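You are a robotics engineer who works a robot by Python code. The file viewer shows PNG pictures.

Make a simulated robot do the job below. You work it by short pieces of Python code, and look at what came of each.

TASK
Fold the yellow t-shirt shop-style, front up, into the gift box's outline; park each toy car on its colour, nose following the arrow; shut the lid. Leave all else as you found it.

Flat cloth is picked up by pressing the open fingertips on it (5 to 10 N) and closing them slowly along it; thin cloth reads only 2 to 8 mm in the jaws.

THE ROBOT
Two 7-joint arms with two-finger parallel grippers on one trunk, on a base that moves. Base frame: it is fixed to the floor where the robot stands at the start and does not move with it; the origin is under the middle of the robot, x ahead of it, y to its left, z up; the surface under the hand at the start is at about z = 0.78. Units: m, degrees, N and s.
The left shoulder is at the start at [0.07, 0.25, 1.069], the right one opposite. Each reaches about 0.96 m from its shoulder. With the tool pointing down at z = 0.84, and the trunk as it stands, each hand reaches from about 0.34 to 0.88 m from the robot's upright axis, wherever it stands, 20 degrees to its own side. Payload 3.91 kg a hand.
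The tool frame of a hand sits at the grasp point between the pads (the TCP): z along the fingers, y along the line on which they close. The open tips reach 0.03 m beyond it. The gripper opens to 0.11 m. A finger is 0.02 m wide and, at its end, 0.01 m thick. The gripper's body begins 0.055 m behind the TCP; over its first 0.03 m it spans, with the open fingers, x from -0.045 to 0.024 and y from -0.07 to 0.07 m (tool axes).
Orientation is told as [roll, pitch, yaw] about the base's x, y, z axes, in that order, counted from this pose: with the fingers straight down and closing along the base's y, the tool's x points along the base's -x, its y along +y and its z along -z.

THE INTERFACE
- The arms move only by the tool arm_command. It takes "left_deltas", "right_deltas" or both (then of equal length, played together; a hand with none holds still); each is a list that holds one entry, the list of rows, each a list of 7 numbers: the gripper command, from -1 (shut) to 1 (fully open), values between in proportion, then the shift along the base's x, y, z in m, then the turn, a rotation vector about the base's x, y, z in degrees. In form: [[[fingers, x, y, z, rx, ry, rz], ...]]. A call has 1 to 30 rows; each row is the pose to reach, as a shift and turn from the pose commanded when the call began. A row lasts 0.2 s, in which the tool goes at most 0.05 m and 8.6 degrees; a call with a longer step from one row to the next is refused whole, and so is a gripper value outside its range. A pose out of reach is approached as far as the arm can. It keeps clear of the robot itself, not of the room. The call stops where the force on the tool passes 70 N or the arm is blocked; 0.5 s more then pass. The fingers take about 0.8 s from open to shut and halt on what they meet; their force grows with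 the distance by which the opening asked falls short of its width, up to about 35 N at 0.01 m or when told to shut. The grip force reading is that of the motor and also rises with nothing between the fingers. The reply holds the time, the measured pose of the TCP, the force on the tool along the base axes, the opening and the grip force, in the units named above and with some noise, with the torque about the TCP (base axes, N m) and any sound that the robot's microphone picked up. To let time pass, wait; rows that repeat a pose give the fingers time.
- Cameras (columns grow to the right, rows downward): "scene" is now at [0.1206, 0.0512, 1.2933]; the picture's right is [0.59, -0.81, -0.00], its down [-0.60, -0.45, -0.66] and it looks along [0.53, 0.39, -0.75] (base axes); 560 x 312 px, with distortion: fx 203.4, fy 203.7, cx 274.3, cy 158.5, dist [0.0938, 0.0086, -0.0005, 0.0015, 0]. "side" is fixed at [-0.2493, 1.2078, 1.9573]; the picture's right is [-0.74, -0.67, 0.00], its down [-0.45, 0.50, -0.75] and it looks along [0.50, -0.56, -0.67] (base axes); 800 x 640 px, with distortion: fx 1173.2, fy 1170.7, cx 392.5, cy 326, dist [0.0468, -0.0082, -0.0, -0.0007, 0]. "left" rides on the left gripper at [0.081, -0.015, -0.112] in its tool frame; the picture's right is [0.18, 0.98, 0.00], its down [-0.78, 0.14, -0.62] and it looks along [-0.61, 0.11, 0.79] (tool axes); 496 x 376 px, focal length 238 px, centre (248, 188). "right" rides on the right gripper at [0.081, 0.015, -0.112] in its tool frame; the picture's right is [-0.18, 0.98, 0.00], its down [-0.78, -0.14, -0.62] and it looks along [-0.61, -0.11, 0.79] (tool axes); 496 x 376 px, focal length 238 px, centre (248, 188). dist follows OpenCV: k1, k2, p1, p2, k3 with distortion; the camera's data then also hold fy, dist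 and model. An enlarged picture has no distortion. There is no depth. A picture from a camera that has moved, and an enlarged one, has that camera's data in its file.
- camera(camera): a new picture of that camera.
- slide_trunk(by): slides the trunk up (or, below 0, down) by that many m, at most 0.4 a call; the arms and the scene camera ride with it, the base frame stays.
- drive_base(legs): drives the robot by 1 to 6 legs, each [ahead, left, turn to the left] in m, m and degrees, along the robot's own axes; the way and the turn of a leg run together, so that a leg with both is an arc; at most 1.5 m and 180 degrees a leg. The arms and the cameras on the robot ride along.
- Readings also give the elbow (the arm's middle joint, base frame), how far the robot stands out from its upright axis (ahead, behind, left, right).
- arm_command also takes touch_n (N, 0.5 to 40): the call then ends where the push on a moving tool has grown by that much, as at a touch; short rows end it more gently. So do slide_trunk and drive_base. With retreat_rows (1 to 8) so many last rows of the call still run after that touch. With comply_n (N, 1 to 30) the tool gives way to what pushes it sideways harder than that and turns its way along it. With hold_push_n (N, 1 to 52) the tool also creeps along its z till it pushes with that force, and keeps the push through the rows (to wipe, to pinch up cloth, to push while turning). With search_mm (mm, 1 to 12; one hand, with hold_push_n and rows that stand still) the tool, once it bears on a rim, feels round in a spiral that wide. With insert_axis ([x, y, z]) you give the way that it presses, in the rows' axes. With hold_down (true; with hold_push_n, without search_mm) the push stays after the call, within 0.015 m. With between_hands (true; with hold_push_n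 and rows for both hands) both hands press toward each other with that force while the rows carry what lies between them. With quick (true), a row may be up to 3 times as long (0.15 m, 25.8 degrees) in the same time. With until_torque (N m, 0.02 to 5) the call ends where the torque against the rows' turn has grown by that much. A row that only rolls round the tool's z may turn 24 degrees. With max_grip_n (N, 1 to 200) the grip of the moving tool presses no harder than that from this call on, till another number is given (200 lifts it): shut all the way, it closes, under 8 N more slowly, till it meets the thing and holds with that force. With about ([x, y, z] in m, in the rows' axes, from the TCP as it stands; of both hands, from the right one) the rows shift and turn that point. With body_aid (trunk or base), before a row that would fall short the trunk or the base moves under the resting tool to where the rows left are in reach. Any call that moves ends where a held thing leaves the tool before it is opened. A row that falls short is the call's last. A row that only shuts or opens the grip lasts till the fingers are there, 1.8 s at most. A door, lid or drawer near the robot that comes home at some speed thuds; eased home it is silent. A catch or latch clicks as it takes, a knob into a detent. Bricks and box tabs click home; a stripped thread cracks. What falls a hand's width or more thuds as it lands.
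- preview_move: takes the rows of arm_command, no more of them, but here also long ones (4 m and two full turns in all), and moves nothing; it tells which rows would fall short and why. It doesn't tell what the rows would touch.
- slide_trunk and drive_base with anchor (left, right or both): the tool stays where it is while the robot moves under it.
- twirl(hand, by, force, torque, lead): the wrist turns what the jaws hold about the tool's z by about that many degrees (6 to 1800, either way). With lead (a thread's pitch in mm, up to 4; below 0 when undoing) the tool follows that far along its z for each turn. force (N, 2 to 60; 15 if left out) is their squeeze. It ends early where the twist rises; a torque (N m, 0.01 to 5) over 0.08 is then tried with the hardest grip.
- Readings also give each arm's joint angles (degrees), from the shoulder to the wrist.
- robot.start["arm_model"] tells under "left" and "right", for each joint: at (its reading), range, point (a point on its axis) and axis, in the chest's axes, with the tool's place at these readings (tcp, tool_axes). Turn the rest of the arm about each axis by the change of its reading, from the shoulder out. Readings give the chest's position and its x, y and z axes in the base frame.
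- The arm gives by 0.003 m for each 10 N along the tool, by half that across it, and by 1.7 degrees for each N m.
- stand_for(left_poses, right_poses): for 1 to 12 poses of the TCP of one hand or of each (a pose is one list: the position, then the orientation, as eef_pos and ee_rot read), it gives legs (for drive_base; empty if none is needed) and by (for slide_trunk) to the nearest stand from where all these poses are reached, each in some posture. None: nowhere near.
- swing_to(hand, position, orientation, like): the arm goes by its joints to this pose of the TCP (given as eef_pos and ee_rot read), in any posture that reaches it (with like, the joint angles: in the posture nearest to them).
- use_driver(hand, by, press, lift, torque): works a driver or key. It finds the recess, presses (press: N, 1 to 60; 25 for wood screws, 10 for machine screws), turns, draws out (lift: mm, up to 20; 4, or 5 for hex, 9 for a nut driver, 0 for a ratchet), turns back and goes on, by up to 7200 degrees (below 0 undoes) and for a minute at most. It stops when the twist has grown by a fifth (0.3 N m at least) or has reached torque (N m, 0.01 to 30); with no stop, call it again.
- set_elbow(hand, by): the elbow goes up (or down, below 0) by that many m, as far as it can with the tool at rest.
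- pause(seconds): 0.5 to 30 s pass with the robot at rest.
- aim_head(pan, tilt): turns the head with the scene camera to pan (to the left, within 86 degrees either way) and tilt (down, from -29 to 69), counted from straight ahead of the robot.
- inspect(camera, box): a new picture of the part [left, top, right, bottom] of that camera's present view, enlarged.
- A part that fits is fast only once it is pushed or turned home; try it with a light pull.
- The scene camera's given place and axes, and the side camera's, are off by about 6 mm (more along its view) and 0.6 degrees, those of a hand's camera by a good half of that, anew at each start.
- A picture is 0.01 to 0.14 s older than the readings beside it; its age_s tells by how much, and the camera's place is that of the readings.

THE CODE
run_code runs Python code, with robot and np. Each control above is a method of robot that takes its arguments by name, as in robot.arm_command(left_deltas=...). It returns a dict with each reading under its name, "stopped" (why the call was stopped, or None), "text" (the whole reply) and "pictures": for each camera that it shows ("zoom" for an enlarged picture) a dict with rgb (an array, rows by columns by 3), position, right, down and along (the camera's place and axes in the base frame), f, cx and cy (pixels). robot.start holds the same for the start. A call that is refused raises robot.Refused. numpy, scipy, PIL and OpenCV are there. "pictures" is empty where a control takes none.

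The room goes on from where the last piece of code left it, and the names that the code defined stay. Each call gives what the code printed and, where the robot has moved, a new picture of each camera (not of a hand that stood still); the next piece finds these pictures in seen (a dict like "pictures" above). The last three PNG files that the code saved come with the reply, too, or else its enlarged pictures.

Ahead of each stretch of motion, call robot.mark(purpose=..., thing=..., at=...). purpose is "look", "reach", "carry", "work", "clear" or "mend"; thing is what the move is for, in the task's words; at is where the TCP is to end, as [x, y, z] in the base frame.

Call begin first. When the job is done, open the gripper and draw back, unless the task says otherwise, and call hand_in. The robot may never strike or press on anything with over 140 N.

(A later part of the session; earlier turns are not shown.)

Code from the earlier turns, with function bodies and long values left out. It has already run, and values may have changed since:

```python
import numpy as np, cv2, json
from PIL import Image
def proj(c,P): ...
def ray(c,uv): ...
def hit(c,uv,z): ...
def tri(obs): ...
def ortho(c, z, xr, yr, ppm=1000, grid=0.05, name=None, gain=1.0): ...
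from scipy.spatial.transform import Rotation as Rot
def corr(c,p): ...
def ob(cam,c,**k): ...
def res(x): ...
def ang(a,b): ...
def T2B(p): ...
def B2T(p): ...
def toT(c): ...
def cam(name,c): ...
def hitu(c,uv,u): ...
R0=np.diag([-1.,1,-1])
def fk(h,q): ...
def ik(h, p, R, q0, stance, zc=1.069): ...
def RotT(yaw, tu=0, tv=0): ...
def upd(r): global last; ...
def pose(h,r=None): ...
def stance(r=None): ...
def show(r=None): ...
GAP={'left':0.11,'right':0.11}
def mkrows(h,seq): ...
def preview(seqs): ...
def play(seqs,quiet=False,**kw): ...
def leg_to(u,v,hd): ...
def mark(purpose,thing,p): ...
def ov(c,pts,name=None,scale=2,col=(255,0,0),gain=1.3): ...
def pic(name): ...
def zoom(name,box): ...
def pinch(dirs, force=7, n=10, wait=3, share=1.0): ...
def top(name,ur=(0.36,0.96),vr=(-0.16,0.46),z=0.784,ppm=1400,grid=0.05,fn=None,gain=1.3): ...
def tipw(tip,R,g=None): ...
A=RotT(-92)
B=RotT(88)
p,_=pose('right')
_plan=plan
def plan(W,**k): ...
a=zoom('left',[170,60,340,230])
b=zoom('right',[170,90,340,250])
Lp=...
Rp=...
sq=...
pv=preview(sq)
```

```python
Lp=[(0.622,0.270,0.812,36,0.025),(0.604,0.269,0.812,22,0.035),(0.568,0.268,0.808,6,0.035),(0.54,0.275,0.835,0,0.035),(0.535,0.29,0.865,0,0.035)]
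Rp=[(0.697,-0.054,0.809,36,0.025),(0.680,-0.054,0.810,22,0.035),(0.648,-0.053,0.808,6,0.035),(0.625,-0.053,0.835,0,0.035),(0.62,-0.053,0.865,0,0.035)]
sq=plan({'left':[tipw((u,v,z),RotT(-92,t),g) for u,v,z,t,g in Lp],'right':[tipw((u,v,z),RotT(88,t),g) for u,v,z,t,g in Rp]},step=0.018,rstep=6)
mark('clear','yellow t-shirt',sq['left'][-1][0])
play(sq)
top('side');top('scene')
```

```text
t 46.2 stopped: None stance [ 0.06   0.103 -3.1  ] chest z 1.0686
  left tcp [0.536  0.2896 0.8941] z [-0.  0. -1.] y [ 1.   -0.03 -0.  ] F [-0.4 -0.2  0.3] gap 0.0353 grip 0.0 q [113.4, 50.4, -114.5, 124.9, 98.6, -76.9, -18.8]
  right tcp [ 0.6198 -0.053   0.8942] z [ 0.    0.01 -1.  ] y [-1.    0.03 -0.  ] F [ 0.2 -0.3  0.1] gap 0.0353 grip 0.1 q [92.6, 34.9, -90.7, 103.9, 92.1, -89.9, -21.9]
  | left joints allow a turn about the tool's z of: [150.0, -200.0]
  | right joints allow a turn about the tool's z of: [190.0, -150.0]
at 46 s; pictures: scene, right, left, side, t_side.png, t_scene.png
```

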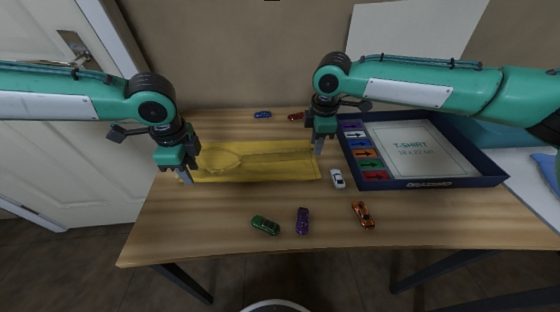

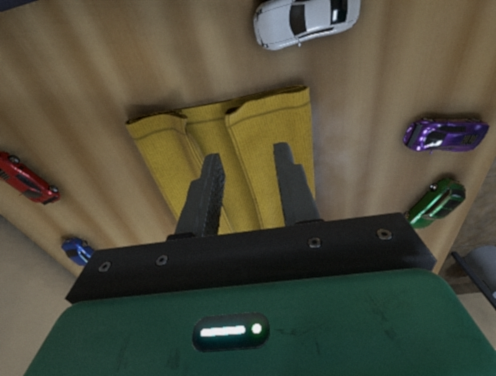

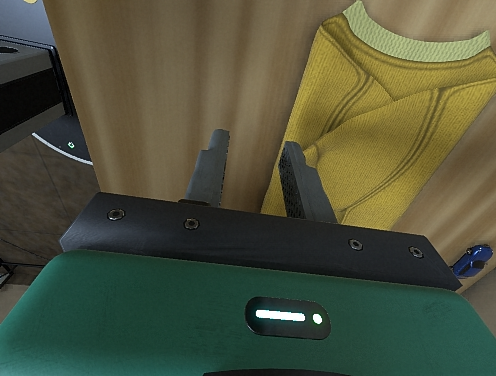

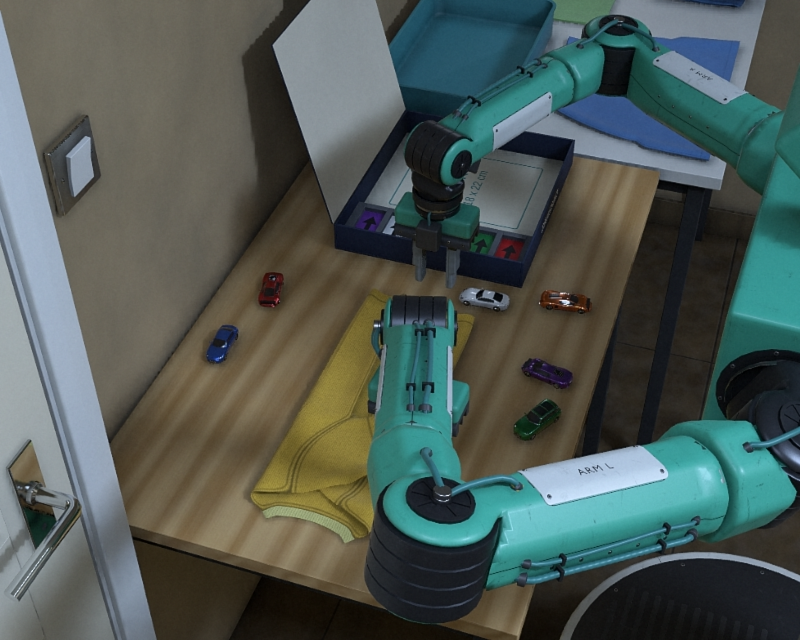

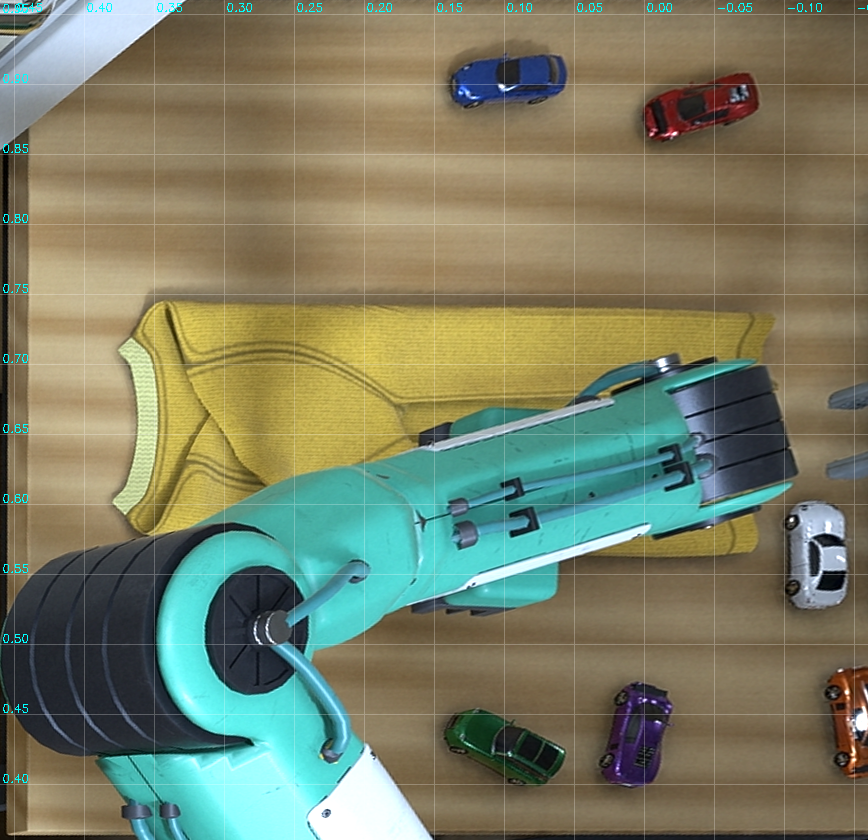

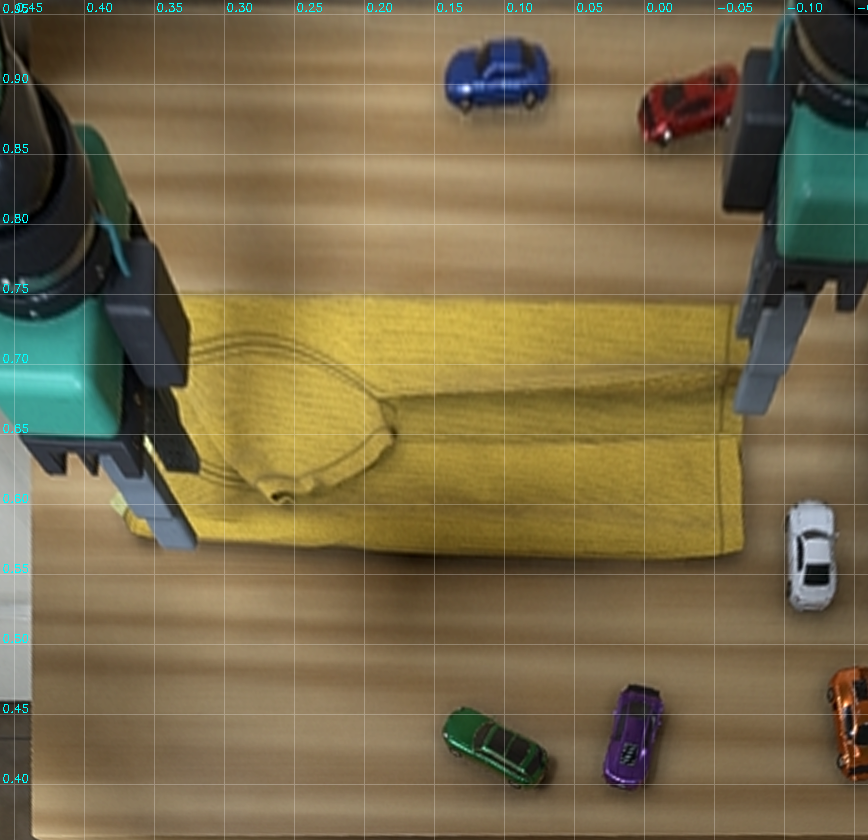

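```python
c=zoom('right',[110,60,330,220]); b=zoom('scene',[185,130,275,190]); a=zoom('left',[250,0,496,230])
```

```text
at 46 s; pictures: 102_zoom.png, 103_zoom.png, 104_zoom.png
```

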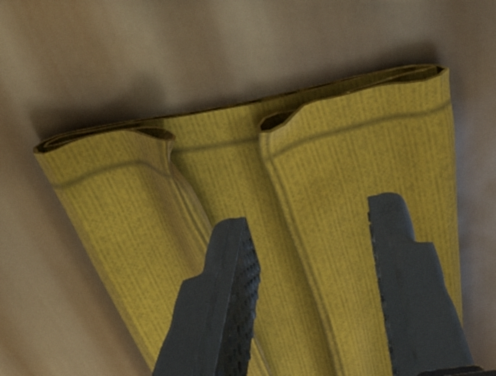

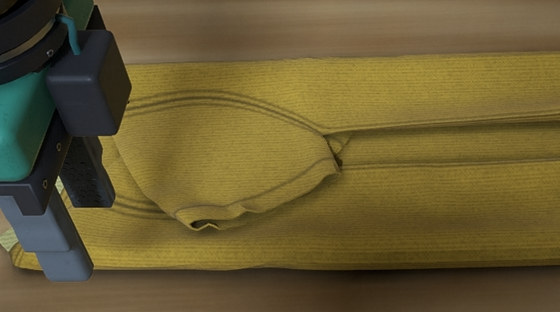

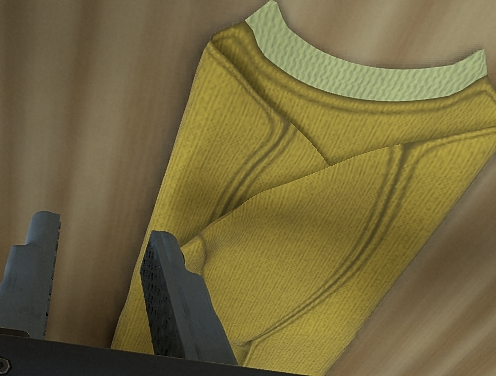

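```python
def RotX(yaw,tu=0,tv=0):
    return (Rot.from_rotvec(np.radians([tv,0,0]))*Rot.from_rotvec(np.radians([0,-tu,0]))*Rot.from_euler('z',yaw,degrees=True)).as_matrix()@R0
arc=[(0.313,0.003,0),(0.305,0.025,2),(0.262,0.07,8),(0.20,0.105,15),(0.14,0.115,21),(0.075,0.10,28),(0.02,0.06,34),(-0.01,0.028,37)]
for out in(0,6):
    Lw=[((0.64,0.32,0.885),RotX(-135),0.037),((0.731,0.329,0.84),RotX(-181.5,-out),0.037)]+[tipw((0.731+0.027*(v-0.33),v-0.002,0.7815+z),RotX(-181.5,-out,t),0) for v,z,t in arc]
    Rw=[((0.58,0.14,0.885),RotX(43),0.037),((0.589,0.334,0.84),RotX(-1.5,out),0.037)]+[tipw((0.589+0.027*(v-0.33),v+0.002,0.784+z),RotX(-1.5,out,t),0) for v,z,t in arc]
    print(out,preview({'left':Lw,'right':Rw}))
```

```text
0 every row is in reach
6 left hand would fall short: row 10 (row 10: joint 2, 6 at its end (1 is at the shoulder); short by 0.029 m and 2.0 degrees; no clear posture reaches the last pose from here; it does with the base 0.071 m ahead and -0.071 to the left and the trunk moved by -0.3; with body_aid the robot looks for a place from which the rows are in reach)
at 46 s; pictures: scene, side
```

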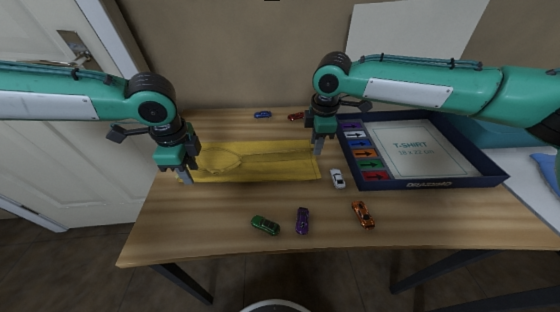

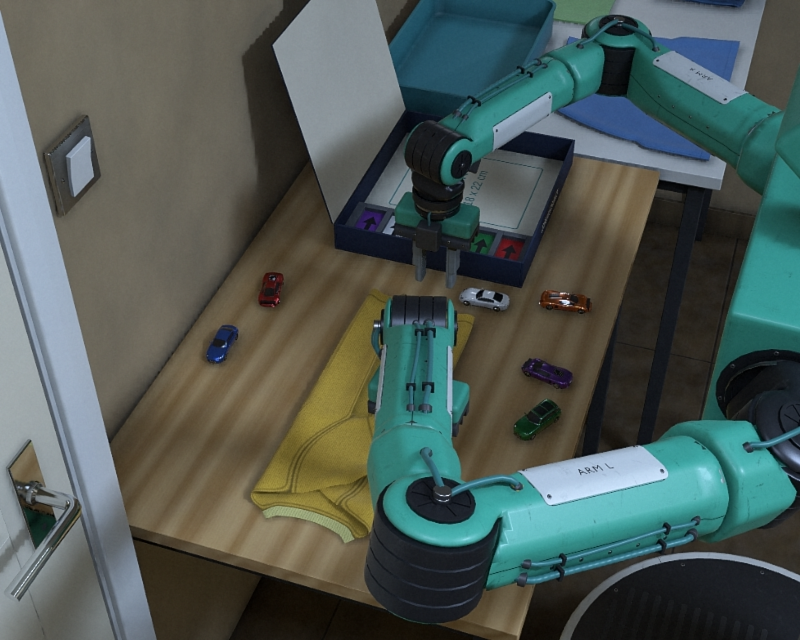

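```python
A=RotX(-181.5,-6);B=RotX(-1.5,6)
def arcw(uL,uR,vL,vR,vend=-0.010):
    Lw=[];Rw=[]
    for v,z,t in arc:
        s=(0.313-v)/0.323
        Lw.append(tipw((uL-0.009*s,vL+(vend-0.002-vL)*s,0.7835+z),RotX(-181.5,-6+6*s,t),0))
        Rw.append(tipw((uR-0.009*s,vR+(vend+0.002-vR)*s,0.786+z),RotX(-1.5,6+6*s,t),0))
    return Lw,Rw
sq=plan({'left':[((0.66,0.315,0.895),RotX(-135,-3),0.037),((0.728,0.328,0.87),RotX(-172,-6),0.037),tipw((0.728,0.328,0.815),A,0.037)],
         'right':[((0.575,0.11,0.895),RotX(43,3),0.037),((0.585,0.30,0.872),RotX(7,6),0.037),tipw((0.592,0.333,0.817),B,0.037)]})
Lw,Rw=arcw(0.728,0.592,0.311,0.316)
pv=preview({'left':sq['left']+Lw,'right':sq['right']+Rw});print(len(sq['left']),pv)
assert 'every row' in pv
mark('reach','yellow t-shirt',sq['left'][-1][0])
play(sq)
a=ortho(pic('left'),0.787,(0.63,0.83),(0.23,0.43),ppm=2500,grid=0.02)
b=ortho(pic('right'),0.789,(0.50,0.70),(0.23,0.43),ppm=2500,grid=0.02)
Image.fromarray(np.hstack([a,b])).save('h.png')
```

```text
15 every row is in reach
t 49.9 stopped: None stance [ 0.06   0.103 -3.1  ] chest z 1.0687
  left tcp [0.7312 0.3286 0.845 ] z [-0.1   0.   -0.99] y [-0.03 -1.    0.  ] F [-0.7 -0.4  0.3] gap 0.0353 grip 0.1 q [98.8, 39.2, -108.6, 82.9, 102.5, -82.3, -137.8]
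  right tcp [0.5895 0.3337 0.8472] z [ 0.1   0.   -0.99] y [0.02 1.   0.  ] F [ 0.3 -0.2  0. ] gap 0.0353 grip 0.1 q [90.0, -17.8, -94.8, 68.0, 85.8, -84.6, 84.5]
  | left joints allow a turn about the tool's z of: [30.0, -320.0]
  | right joints allow a turn about the tool's z of: [90.0, -250.0]
at 50 s; pictures: scene, right, left, side, h.png
```

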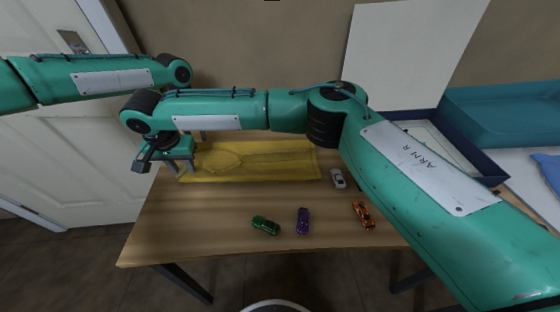

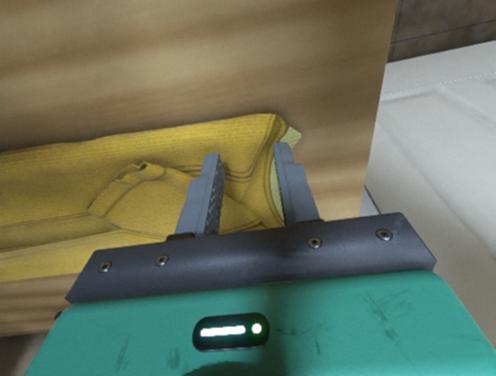

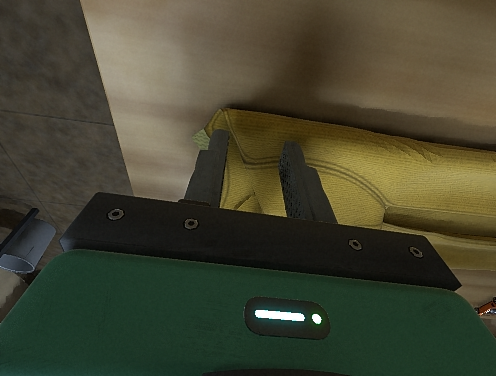

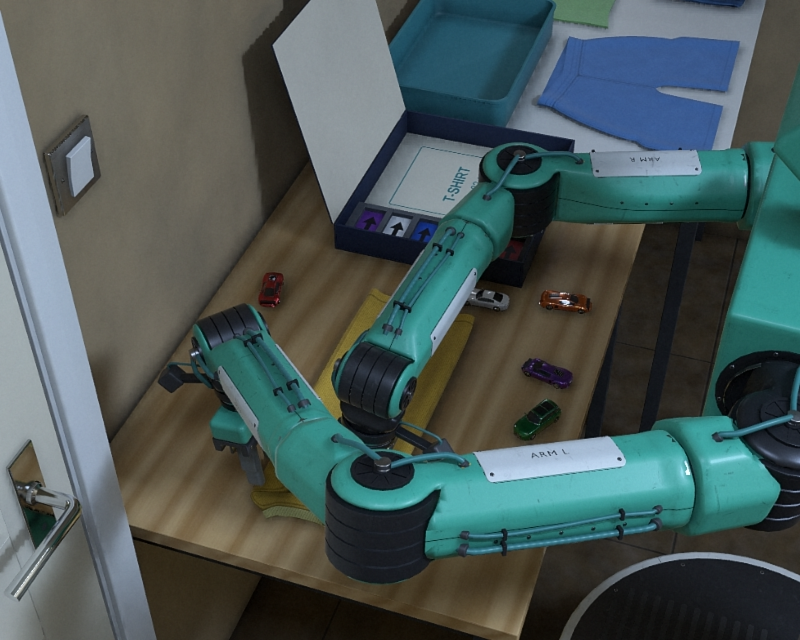

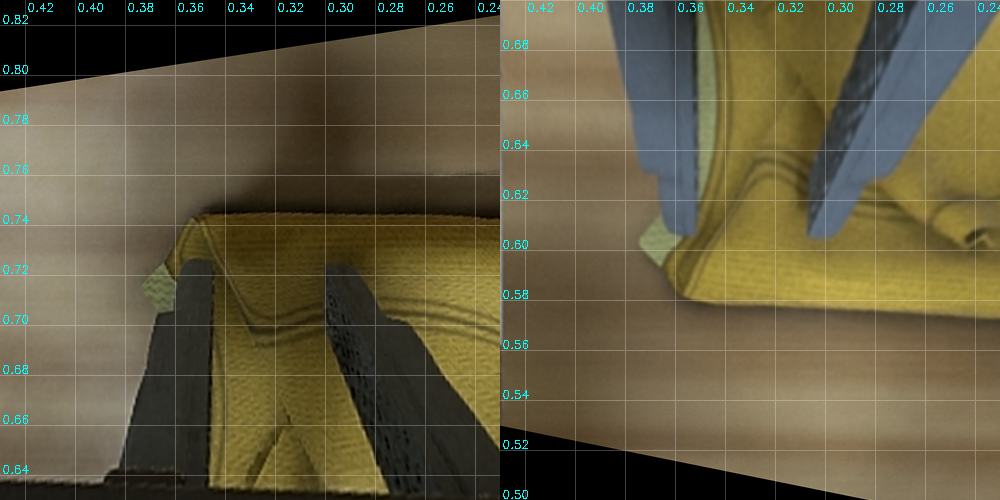

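```python
A=RotX(-181.5,-6,-2);B=RotX(-1.5,6,-2)
mark('reach','yellow t-shirt',(0.733,0.328,0.816))
play({'left':[tipw((0.7305,0.327,z),A,0.037) for z in(0.804,0.795,0.789,0.785,0.781)],
      'right':[tipw((0.5925,0.333,z),B,0.037) for z in(0.806,0.797,0.791,0.787,0.783)]},touch_n=3,quiet=True)
mark('work','yellow t-shirt',(0.733,0.314,0.816))
pinch({'left':(-0.027,-1,0),'right':(-0.027,-1,0)},n=8,share=0.9)
a=zoom('left',[160,70,350,240]); b=zoom('right',[160,70,350,240])
Image.fromarray(np.hstack([a['rgb'],b['rgb']])).save('h.png')
top('side');top('scene')
```

```text
t 54.6 stopped: None stance [ 0.06   0.103 -3.1  ] chest z 1.0686
  left tcp [0.7328 0.3145 0.8132] z [-0.11 -0.04 -0.99] y [-0.03 -1.    0.04] F [-1.2  1.4  6.9] gap 0.005 grip 4.7 q [94.6, 38.2, -107.1, 81.5, 101.6, -79.3, -138.0]
  right tcp [0.5886 0.3197 0.8182] z [ 0.1  -0.04 -0.99] y [ 0.03  1.   -0.03] F [1.6 0.3 6.3] gap 0.0032 grip 35.1 q [87.6, -17.0, -96.8, 68.7, 83.9, -84.8, 85.3]
  | left joints allow a turn about the tool's z of: [30.0, -320.0]
  | right joints allow a turn about the tool's z of: [90.0, -250.0]
at 55 s; pictures: scene, right, left, side, h.png, t_side.png, t_scene.png
```

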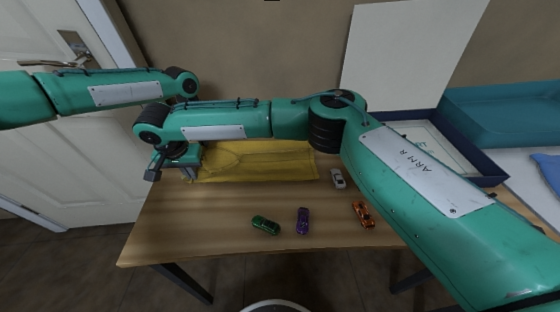

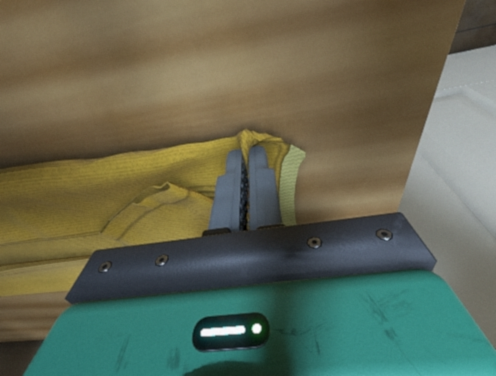

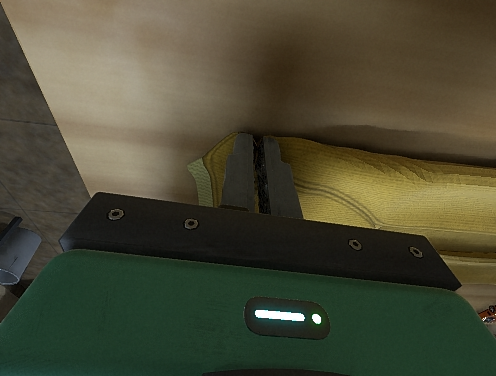

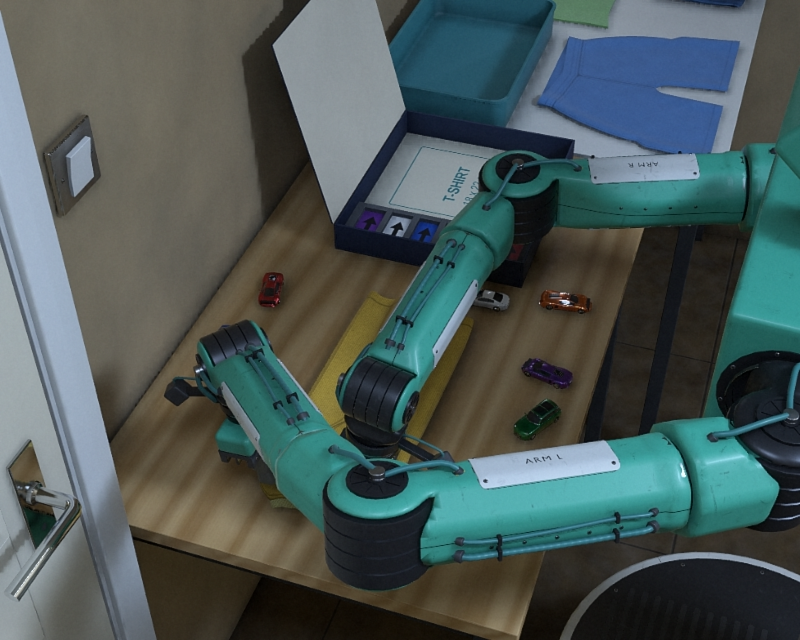

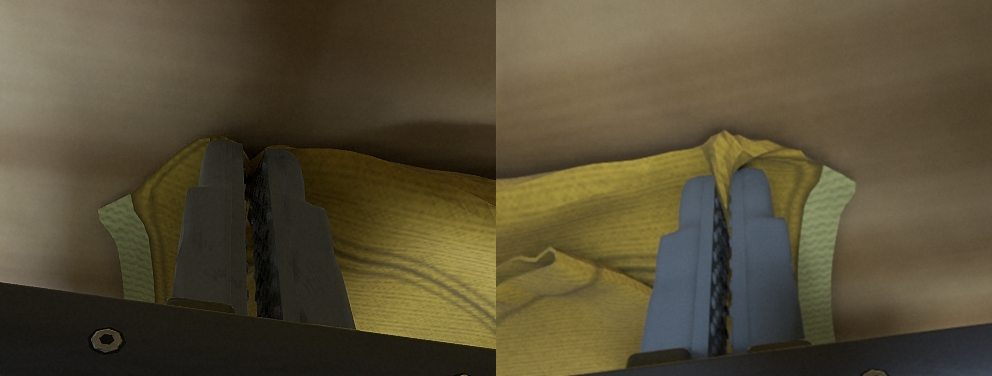

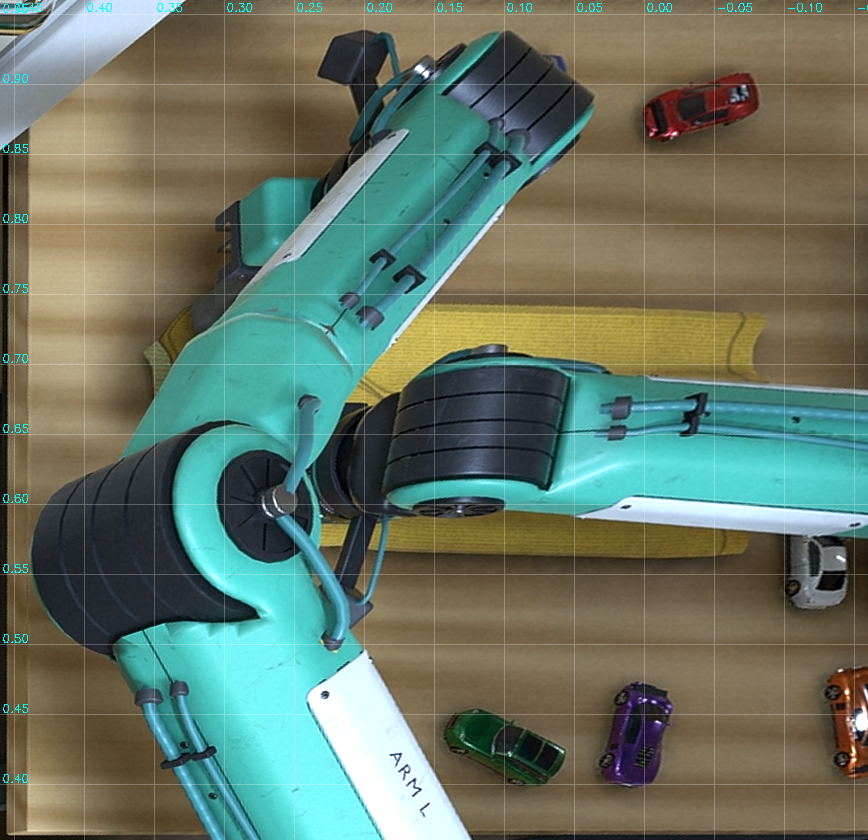

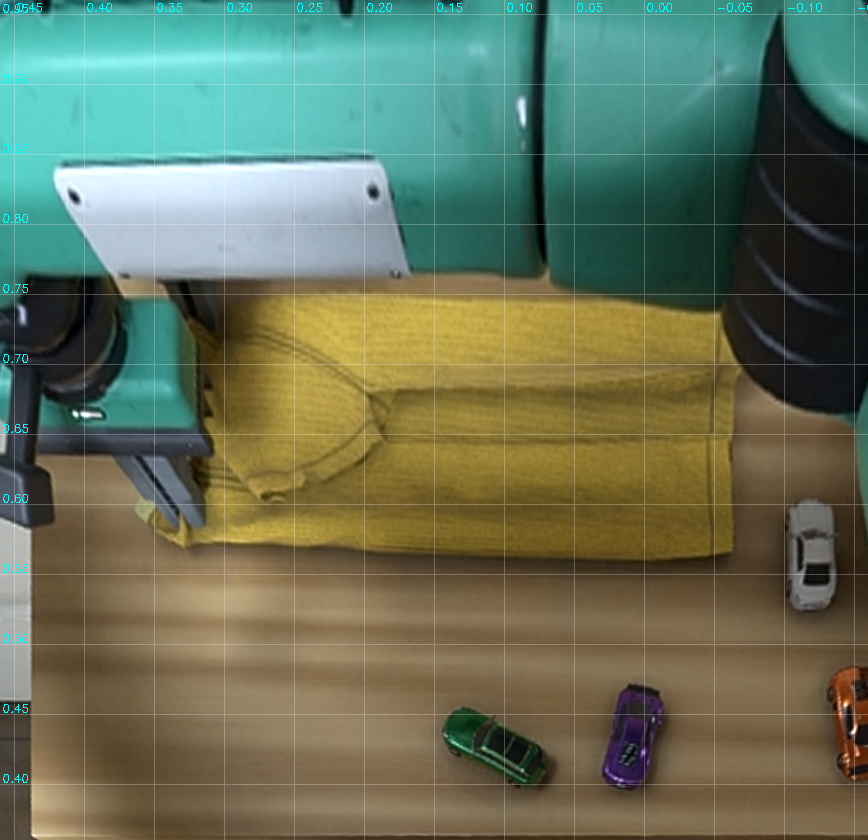

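```python
def tip(h): p,R=pose(h); return p+0.03*R[:,2]
tl,tr=tip('left'),tip('right'); print(tl,tr)
arc=[(0.312,0.010,-1),(0.302,0.030,2),(0.262,0.072,8),(0.20,0.108,15),(0.14,0.118,21),(0.075,0.102,28),(0.02,0.062,34),(-0.01,0.030,37)]
Lw,Rw=arcw(tl[0],tr[0],tl[1],tr[1],vend=-0.005)
sq=plan({'left':Lw,'right':Rw},step=0.024,rstep=5)
pv=preview(sq);print(len(sq['left']),pv)
assert 'every row' in pv
mark('work','yellow t-shirt',sq['left'][-1][0])
play(sq)
top('side',ur=(0.46,0.86),vr=(-0.16,0.3),ppm=1800,grid=0.02);top('scene',ur=(0.46,0.86),vr=(-0.16,0.3),ppm=1800,grid=0.02)
```

```text
[0.7296 0.3133 0.7834] [0.5916 0.3186 0.7884]
19 every row is in reach
t 59.5 stopped: None stance [ 0.06   0.103 -3.1  ] chest z 1.0694
  left tcp [ 0.7206 -0.0272  0.8356] z [-0.   0.6 -0.8] y [-0.03 -0.8  -0.6 ] F [ 1.6 -0.9  0.9] gap 0.0023 grip 34.8 q [82.4, -22.7, -89.9, 30.0, 61.8, -115.4, -130.1]
  right tcp [ 0.5765 -0.0205  0.8373] z [ 0.21  0.59 -0.78] y [0.03 0.79 0.61] F [ 1.4 -0.5  0.1] gap 0.0032 grip 35.5 q [72.9, 49.9, -82.9, 119.6, 80.8, -51.7, 70.7]
  | left joints allow a turn about the tool's z of: [40.0, -300.0]
  | right joints allow a turn about the tool's z of: [90.0, -190.0]
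at 60 s; pictures: scene, right, left, side, t_side.png, t_scene.png
```

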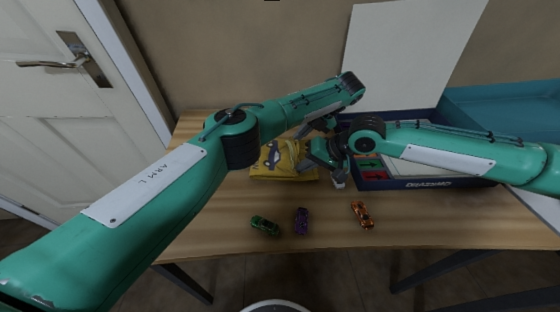

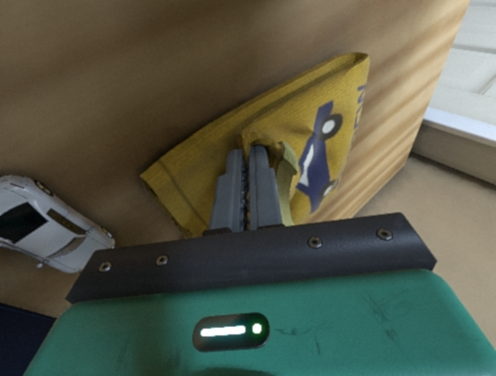

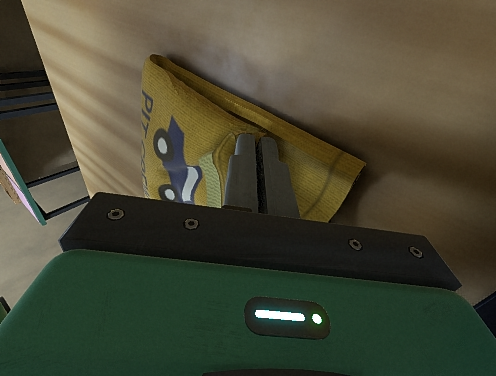

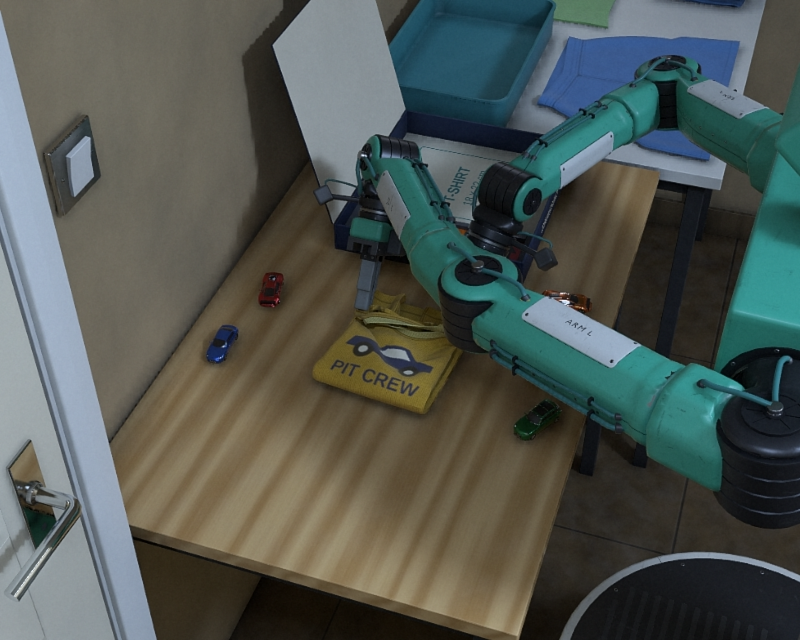

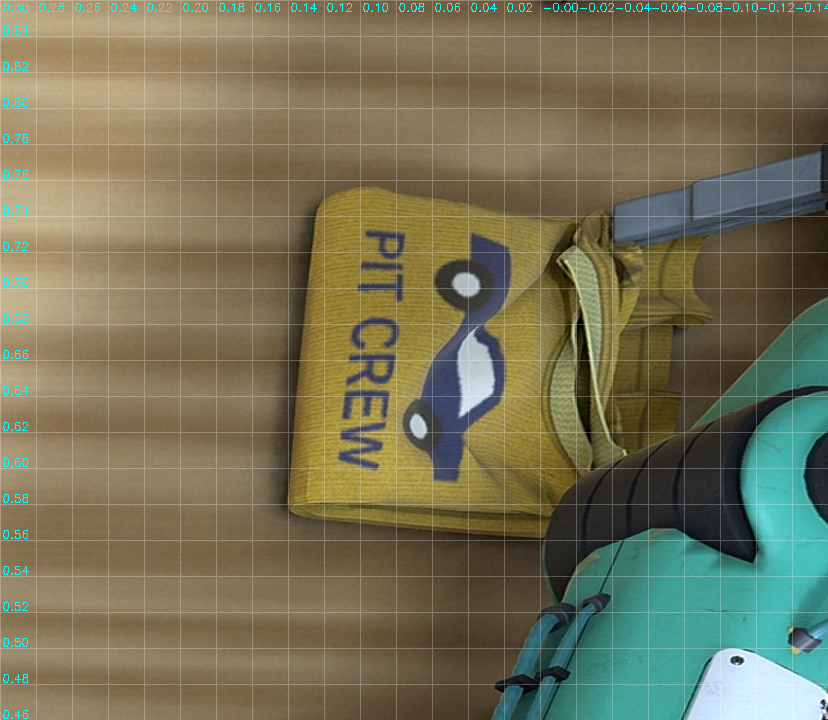

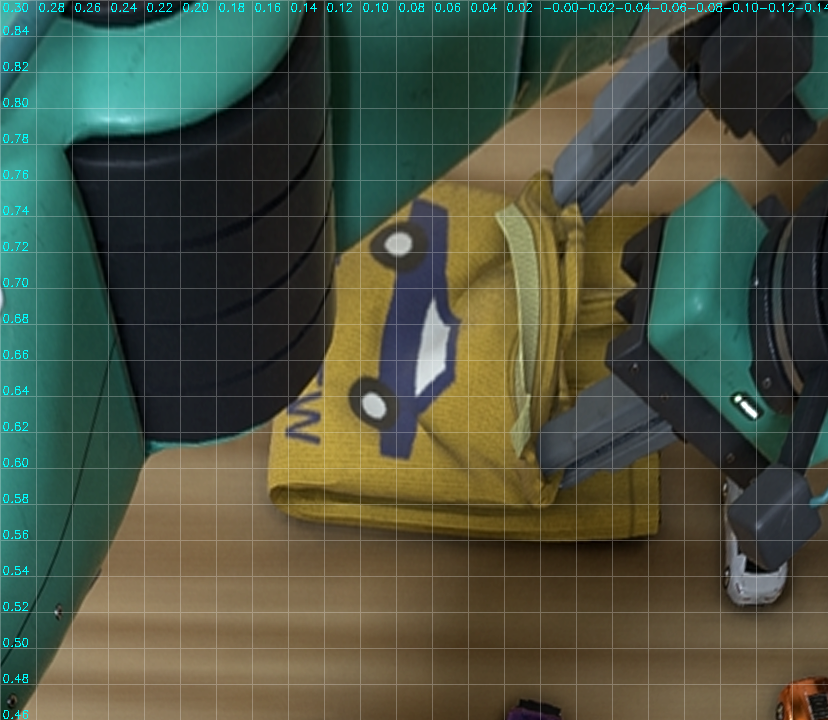

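```python
tl,tr=tip('left'),tip('right')
S=[(-0.009,0.033,35,0.025),(-0.028,0.033,22,0.035),(-0.062,0.028,6,0.035),(-0.083,0.055,0,0.04),(-0.075,0.085,0,0.05)]
Lw=[tipw((tl[0]-0.001*i,v-0.003,0.7805+z),RotX(-181.5,-min(4,i*1.5),t),g) for i,(v,z,t,g) in enumerate(S)]
Rw=[tipw((tr[0]+0.001*i,v+0.002,0.783+z),RotX(-1.5,12-i*0.5,t),g) for i,(v,z,t,g) in enumerate(S)]
sq=plan({'left':Lw,'right':Rw},step=0.018,rstep=6)
pv=preview(sq);print(len(sq['left']),pv)
assert 'every row' in pv
mark('clear','yellow t-shirt',sq['left'][-1][0])
play(sq)
top('side',ur=(0.46,0.86),vr=(-0.16,0.3),ppm=1800,grid=0.02,z=0.795);top('scene',ur=(0.46,0.86),vr=(-0.16,0.3),ppm=1800,grid=0.02,z=0.795)
```

```text
11 every row is in reach
t 65.8 stopped: None stance [ 0.06   0.103 -3.1  ] chest z 1.0708
  left tcp [ 0.7179 -0.077   0.8955] z [-0.07  0.   -1.  ] y [-0.02 -1.   -0.  ] F [-0.3 -0.7  0.1] gap 0.0486 grip 0.1 q [81.8, -11.5, -68.7, 48.5, 71.7, -103.2, -121.5]
  right tcp [ 0.5812 -0.0737  0.8965] z [ 0.18  0.01 -0.98] y [0.02 1.   0.01] F [ 0.4 -0.5 -0.2] gap 0.0484 grip 0.1 q [90.5, 41.8, -88.2, 118.0, 81.3, -88.4, 74.7]
  | left joints allow a turn about the tool's z of: [50.0, -300.0]
  | right joints allow a turn about the tool's z of: [100.0, -240.0]
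at 66 s; pictures: scene, right, left, side, t_side.png, t_scene.png
```

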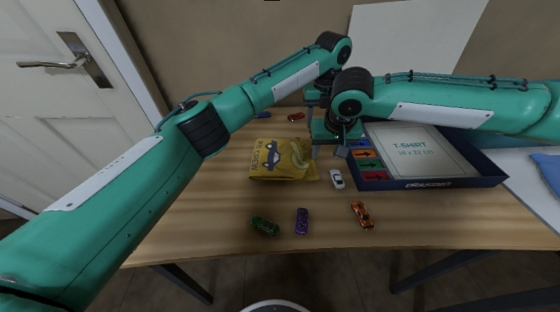

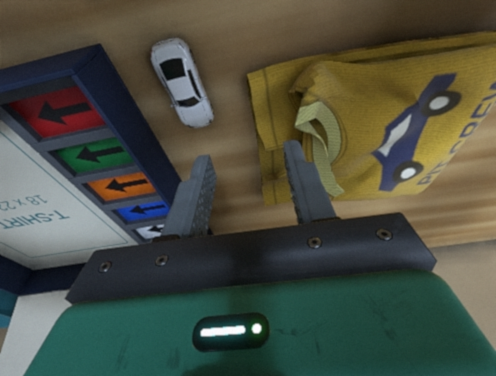

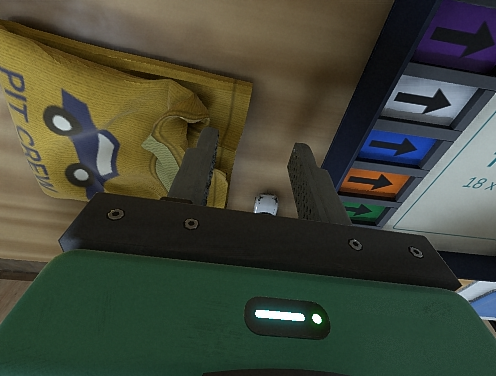

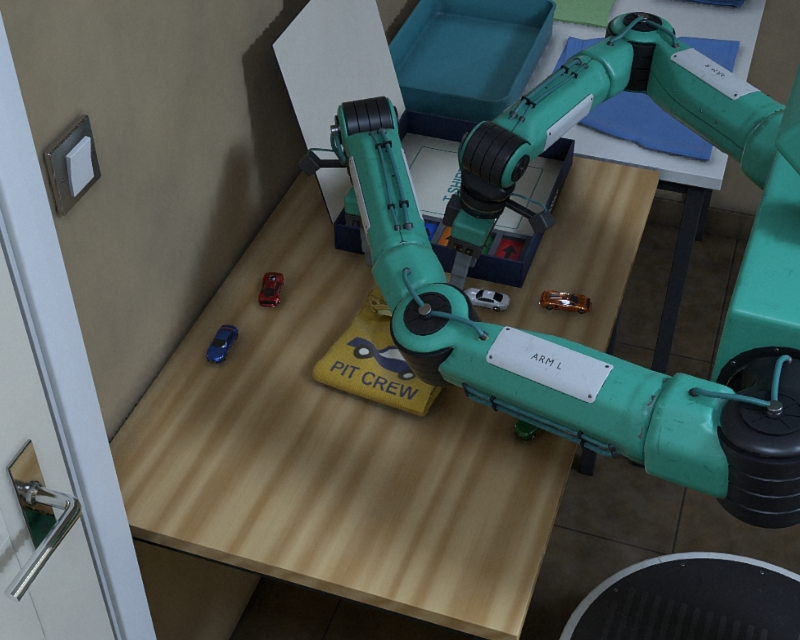

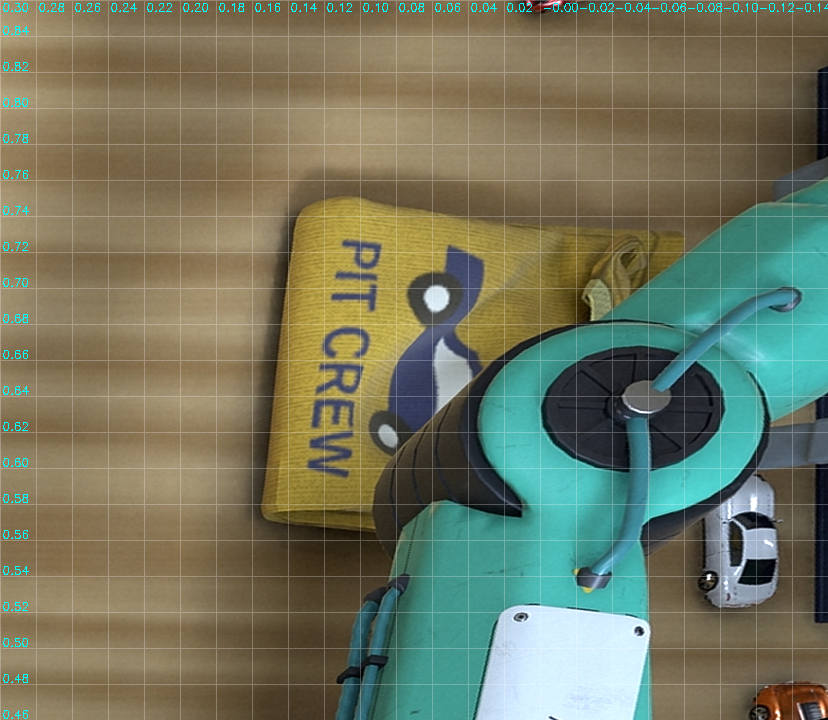

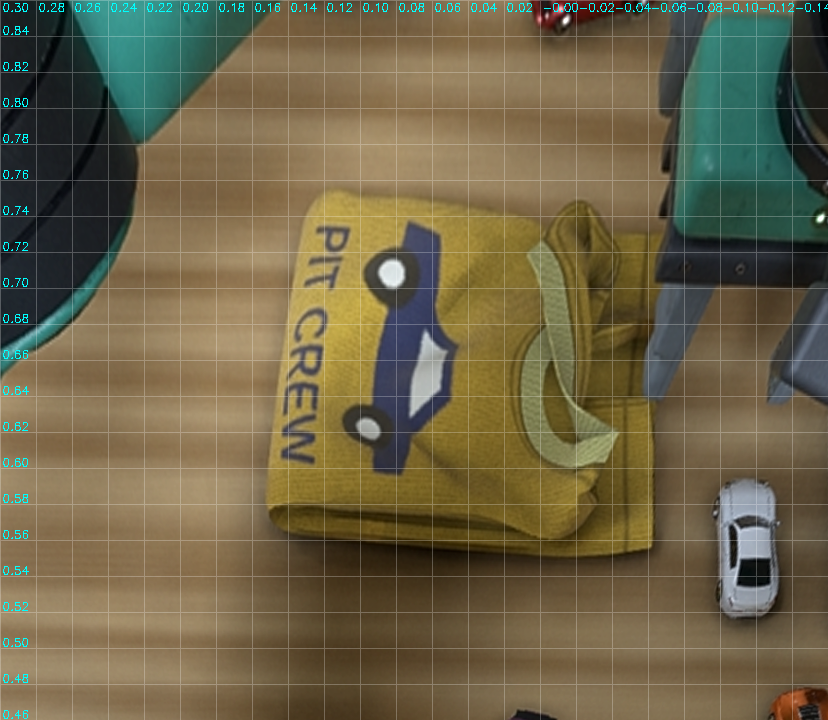

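```python
a=zoom('left',[40,30,270,215]); b=zoom('right',[235,20,465,215]); c=zoom('scene',[240,128,335,188])
```

```text
at 66 s; pictures: 136_zoom.png, 137_zoom.png, 138_zoom.png
```

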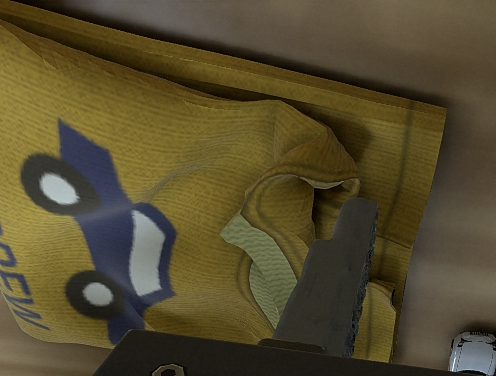

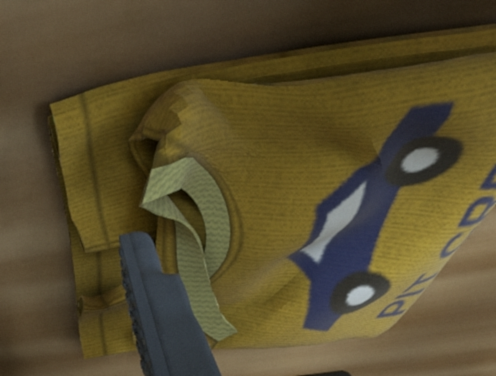

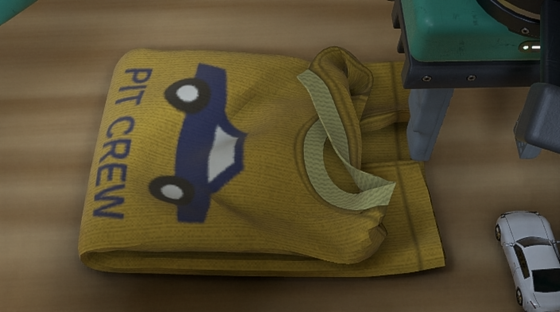

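```python
s=zoom('side',[300,280,470,420])
for n,o in {'far wheel':[(a,(61,188)),(b,(358,295)),(c,(186,94))],'near wheel':[(a,(97,293)),(b,(420,160)),(c,(170,191))],
 'far collar tip':[(a,(221,235)),(b,(237,333)),(c,(297,76))],'near collar tip':[(b,(141,205)),(c,(396,184))],
 'roof tip':[(a,(175,231)),(c,(246,136))],'roof tip2':[(b,(289,257)),(c,(246,136))],'hem near':[(b,(49,103)),(c,(444,267))],'hem far':[(a,(446,108)),(b,(82,358))],
 'car near low':[(b,(453,103)),(c,(178,221))],'car far low':[(a,(59,120)),(c,(198,64))]}.items():
    print(n,tri(o))
print(hit(c,(444,267),0.784),hit(b,(49,103),0.786),hit(a,(446,108),0.785))
```

```text
far wheel (array([0.6889, 0.0813, 0.8165]), [0.0012, 0.0035, 0.0033])
near wheel (array([0.6186, 0.0947, 0.8027]), [0.0014, 0.0029, 0.0027])
far collar tip (array([0.6862, 0.011 , 0.8315]), [0.0007, 0.0034, 0.0034])
near collar tip (array([ 0.5986, -0.0362,  0.824 ]), [0.0029, 0.0029])
roof tip (array([0.6621, 0.0462, 0.7991]), [0.0, 0.0])
roof tip2 (array([0.6662, 0.0458, 0.8002]), [0.0038, 0.0038])
hem near (array([ 0.5733, -0.0683,  0.7697]), [0.0008, 0.0008])
hem far (array([ 0.7391, -0.0771,  0.7953]), [0.0019, 0.0019])
car near low (array([0.5906, 0.0926, 0.8083]), [0.0024, 0.0024])
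car far low (array([0.7165, 0.0739, 0.8128]), [0.0004, 0.0004])
[ 0.5625 -0.0645  0.784 ] [ 0.5672 -0.067   0.786 ] [ 0.7358 -0.0758  0.785 ]
at 66 s; pictures: 139_zoom.png
```

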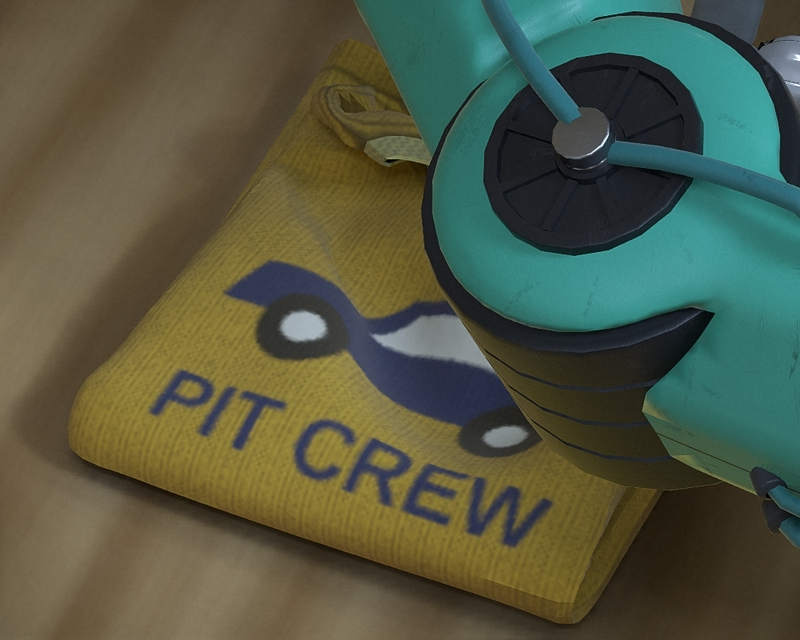

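```python
A=RotX(-181.5,-6,0);B=RotX(-1.5,13,0)
sq=plan({'left':[tipw((0.710,0.005,0.862),A,0.02),tipw((0.708,0.045,0.840),A,0.012),tipw((0.708,0.048,0.815),A),tipw((0.707,0.038,0.806),A)],
         'right':[tipw((0.594,0.0,0.862),B,0.02),tipw((0.597,0.040,0.840),B,0.012),tipw((0.597,0.043,0.816),B),tipw((0.596,0.033,0.807),B)]},step=0.03)
s2={'left':[tipw((0.705,-0.01,0.802),A,0.012),tipw((0.704,-0.055,0.800),A,0.012),tipw((0.704,-0.085,0.806),A,0.012),tipw((0.708,-0.092,0.83),A,0.02),tipw((0.715,-0.075,0.858),A,0.04)],
    'right':[tipw((0.595,-0.01,0.805),B,0.012),tipw((0.594,-0.05,0.803),B,0.012),tipw((0.594,-0.074,0.810),B,0.012),tipw((0.592,-0.082,0.833),B,0.02),tipw((0.587,-0.07,0.860),B,0.04)]}
pv=preview({h:sq[h]+s2[h] for h in sq});print(pv)
assert 'every row' in pv
mark('mend','yellow t-shirt',s2['left'][2][0])
play(sq,quiet=True)
play(plan(s2,step=0.018))
a=zoom('left',[40,30,300,235]); b=zoom('right',[205,20,465,235]); c=zoom('scene',[240,128,335,188])
```

```text
every row is in reach
t 72.3 stopped: None stance [ 0.06   0.103 -3.1  ] chest z 1.069
  left tcp [ 0.7189 -0.0748  0.8874] z [-0.1   0.   -0.99] y [-0.03 -1.    0.  ] F [-0.8 -0.8  0.2] gap 0.0403 grip 0.1 q [83.3, -11.3, -72.8, 46.6, 77.2, -101.6, -122.5]
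  right tcp [ 0.58   -0.0699  0.8895] z [ 0.23  0.01 -0.97] y [0.02 1.   0.01] F [ 0.8 -0.8 -0.1] gap 0.04 grip 0.1 q [91.9, 41.8, -90.9, 119.7, 78.6, -85.9, 76.9]
  | left joints allow a turn about the tool's z of: [50.0, -300.0]
  | right joints allow a turn about the tool's z of: [100.0, -250.0]
at 72 s; pictures: scene, right, left, side, 143_zoom.png, 144_zoom.png, 145_zoom.png
```

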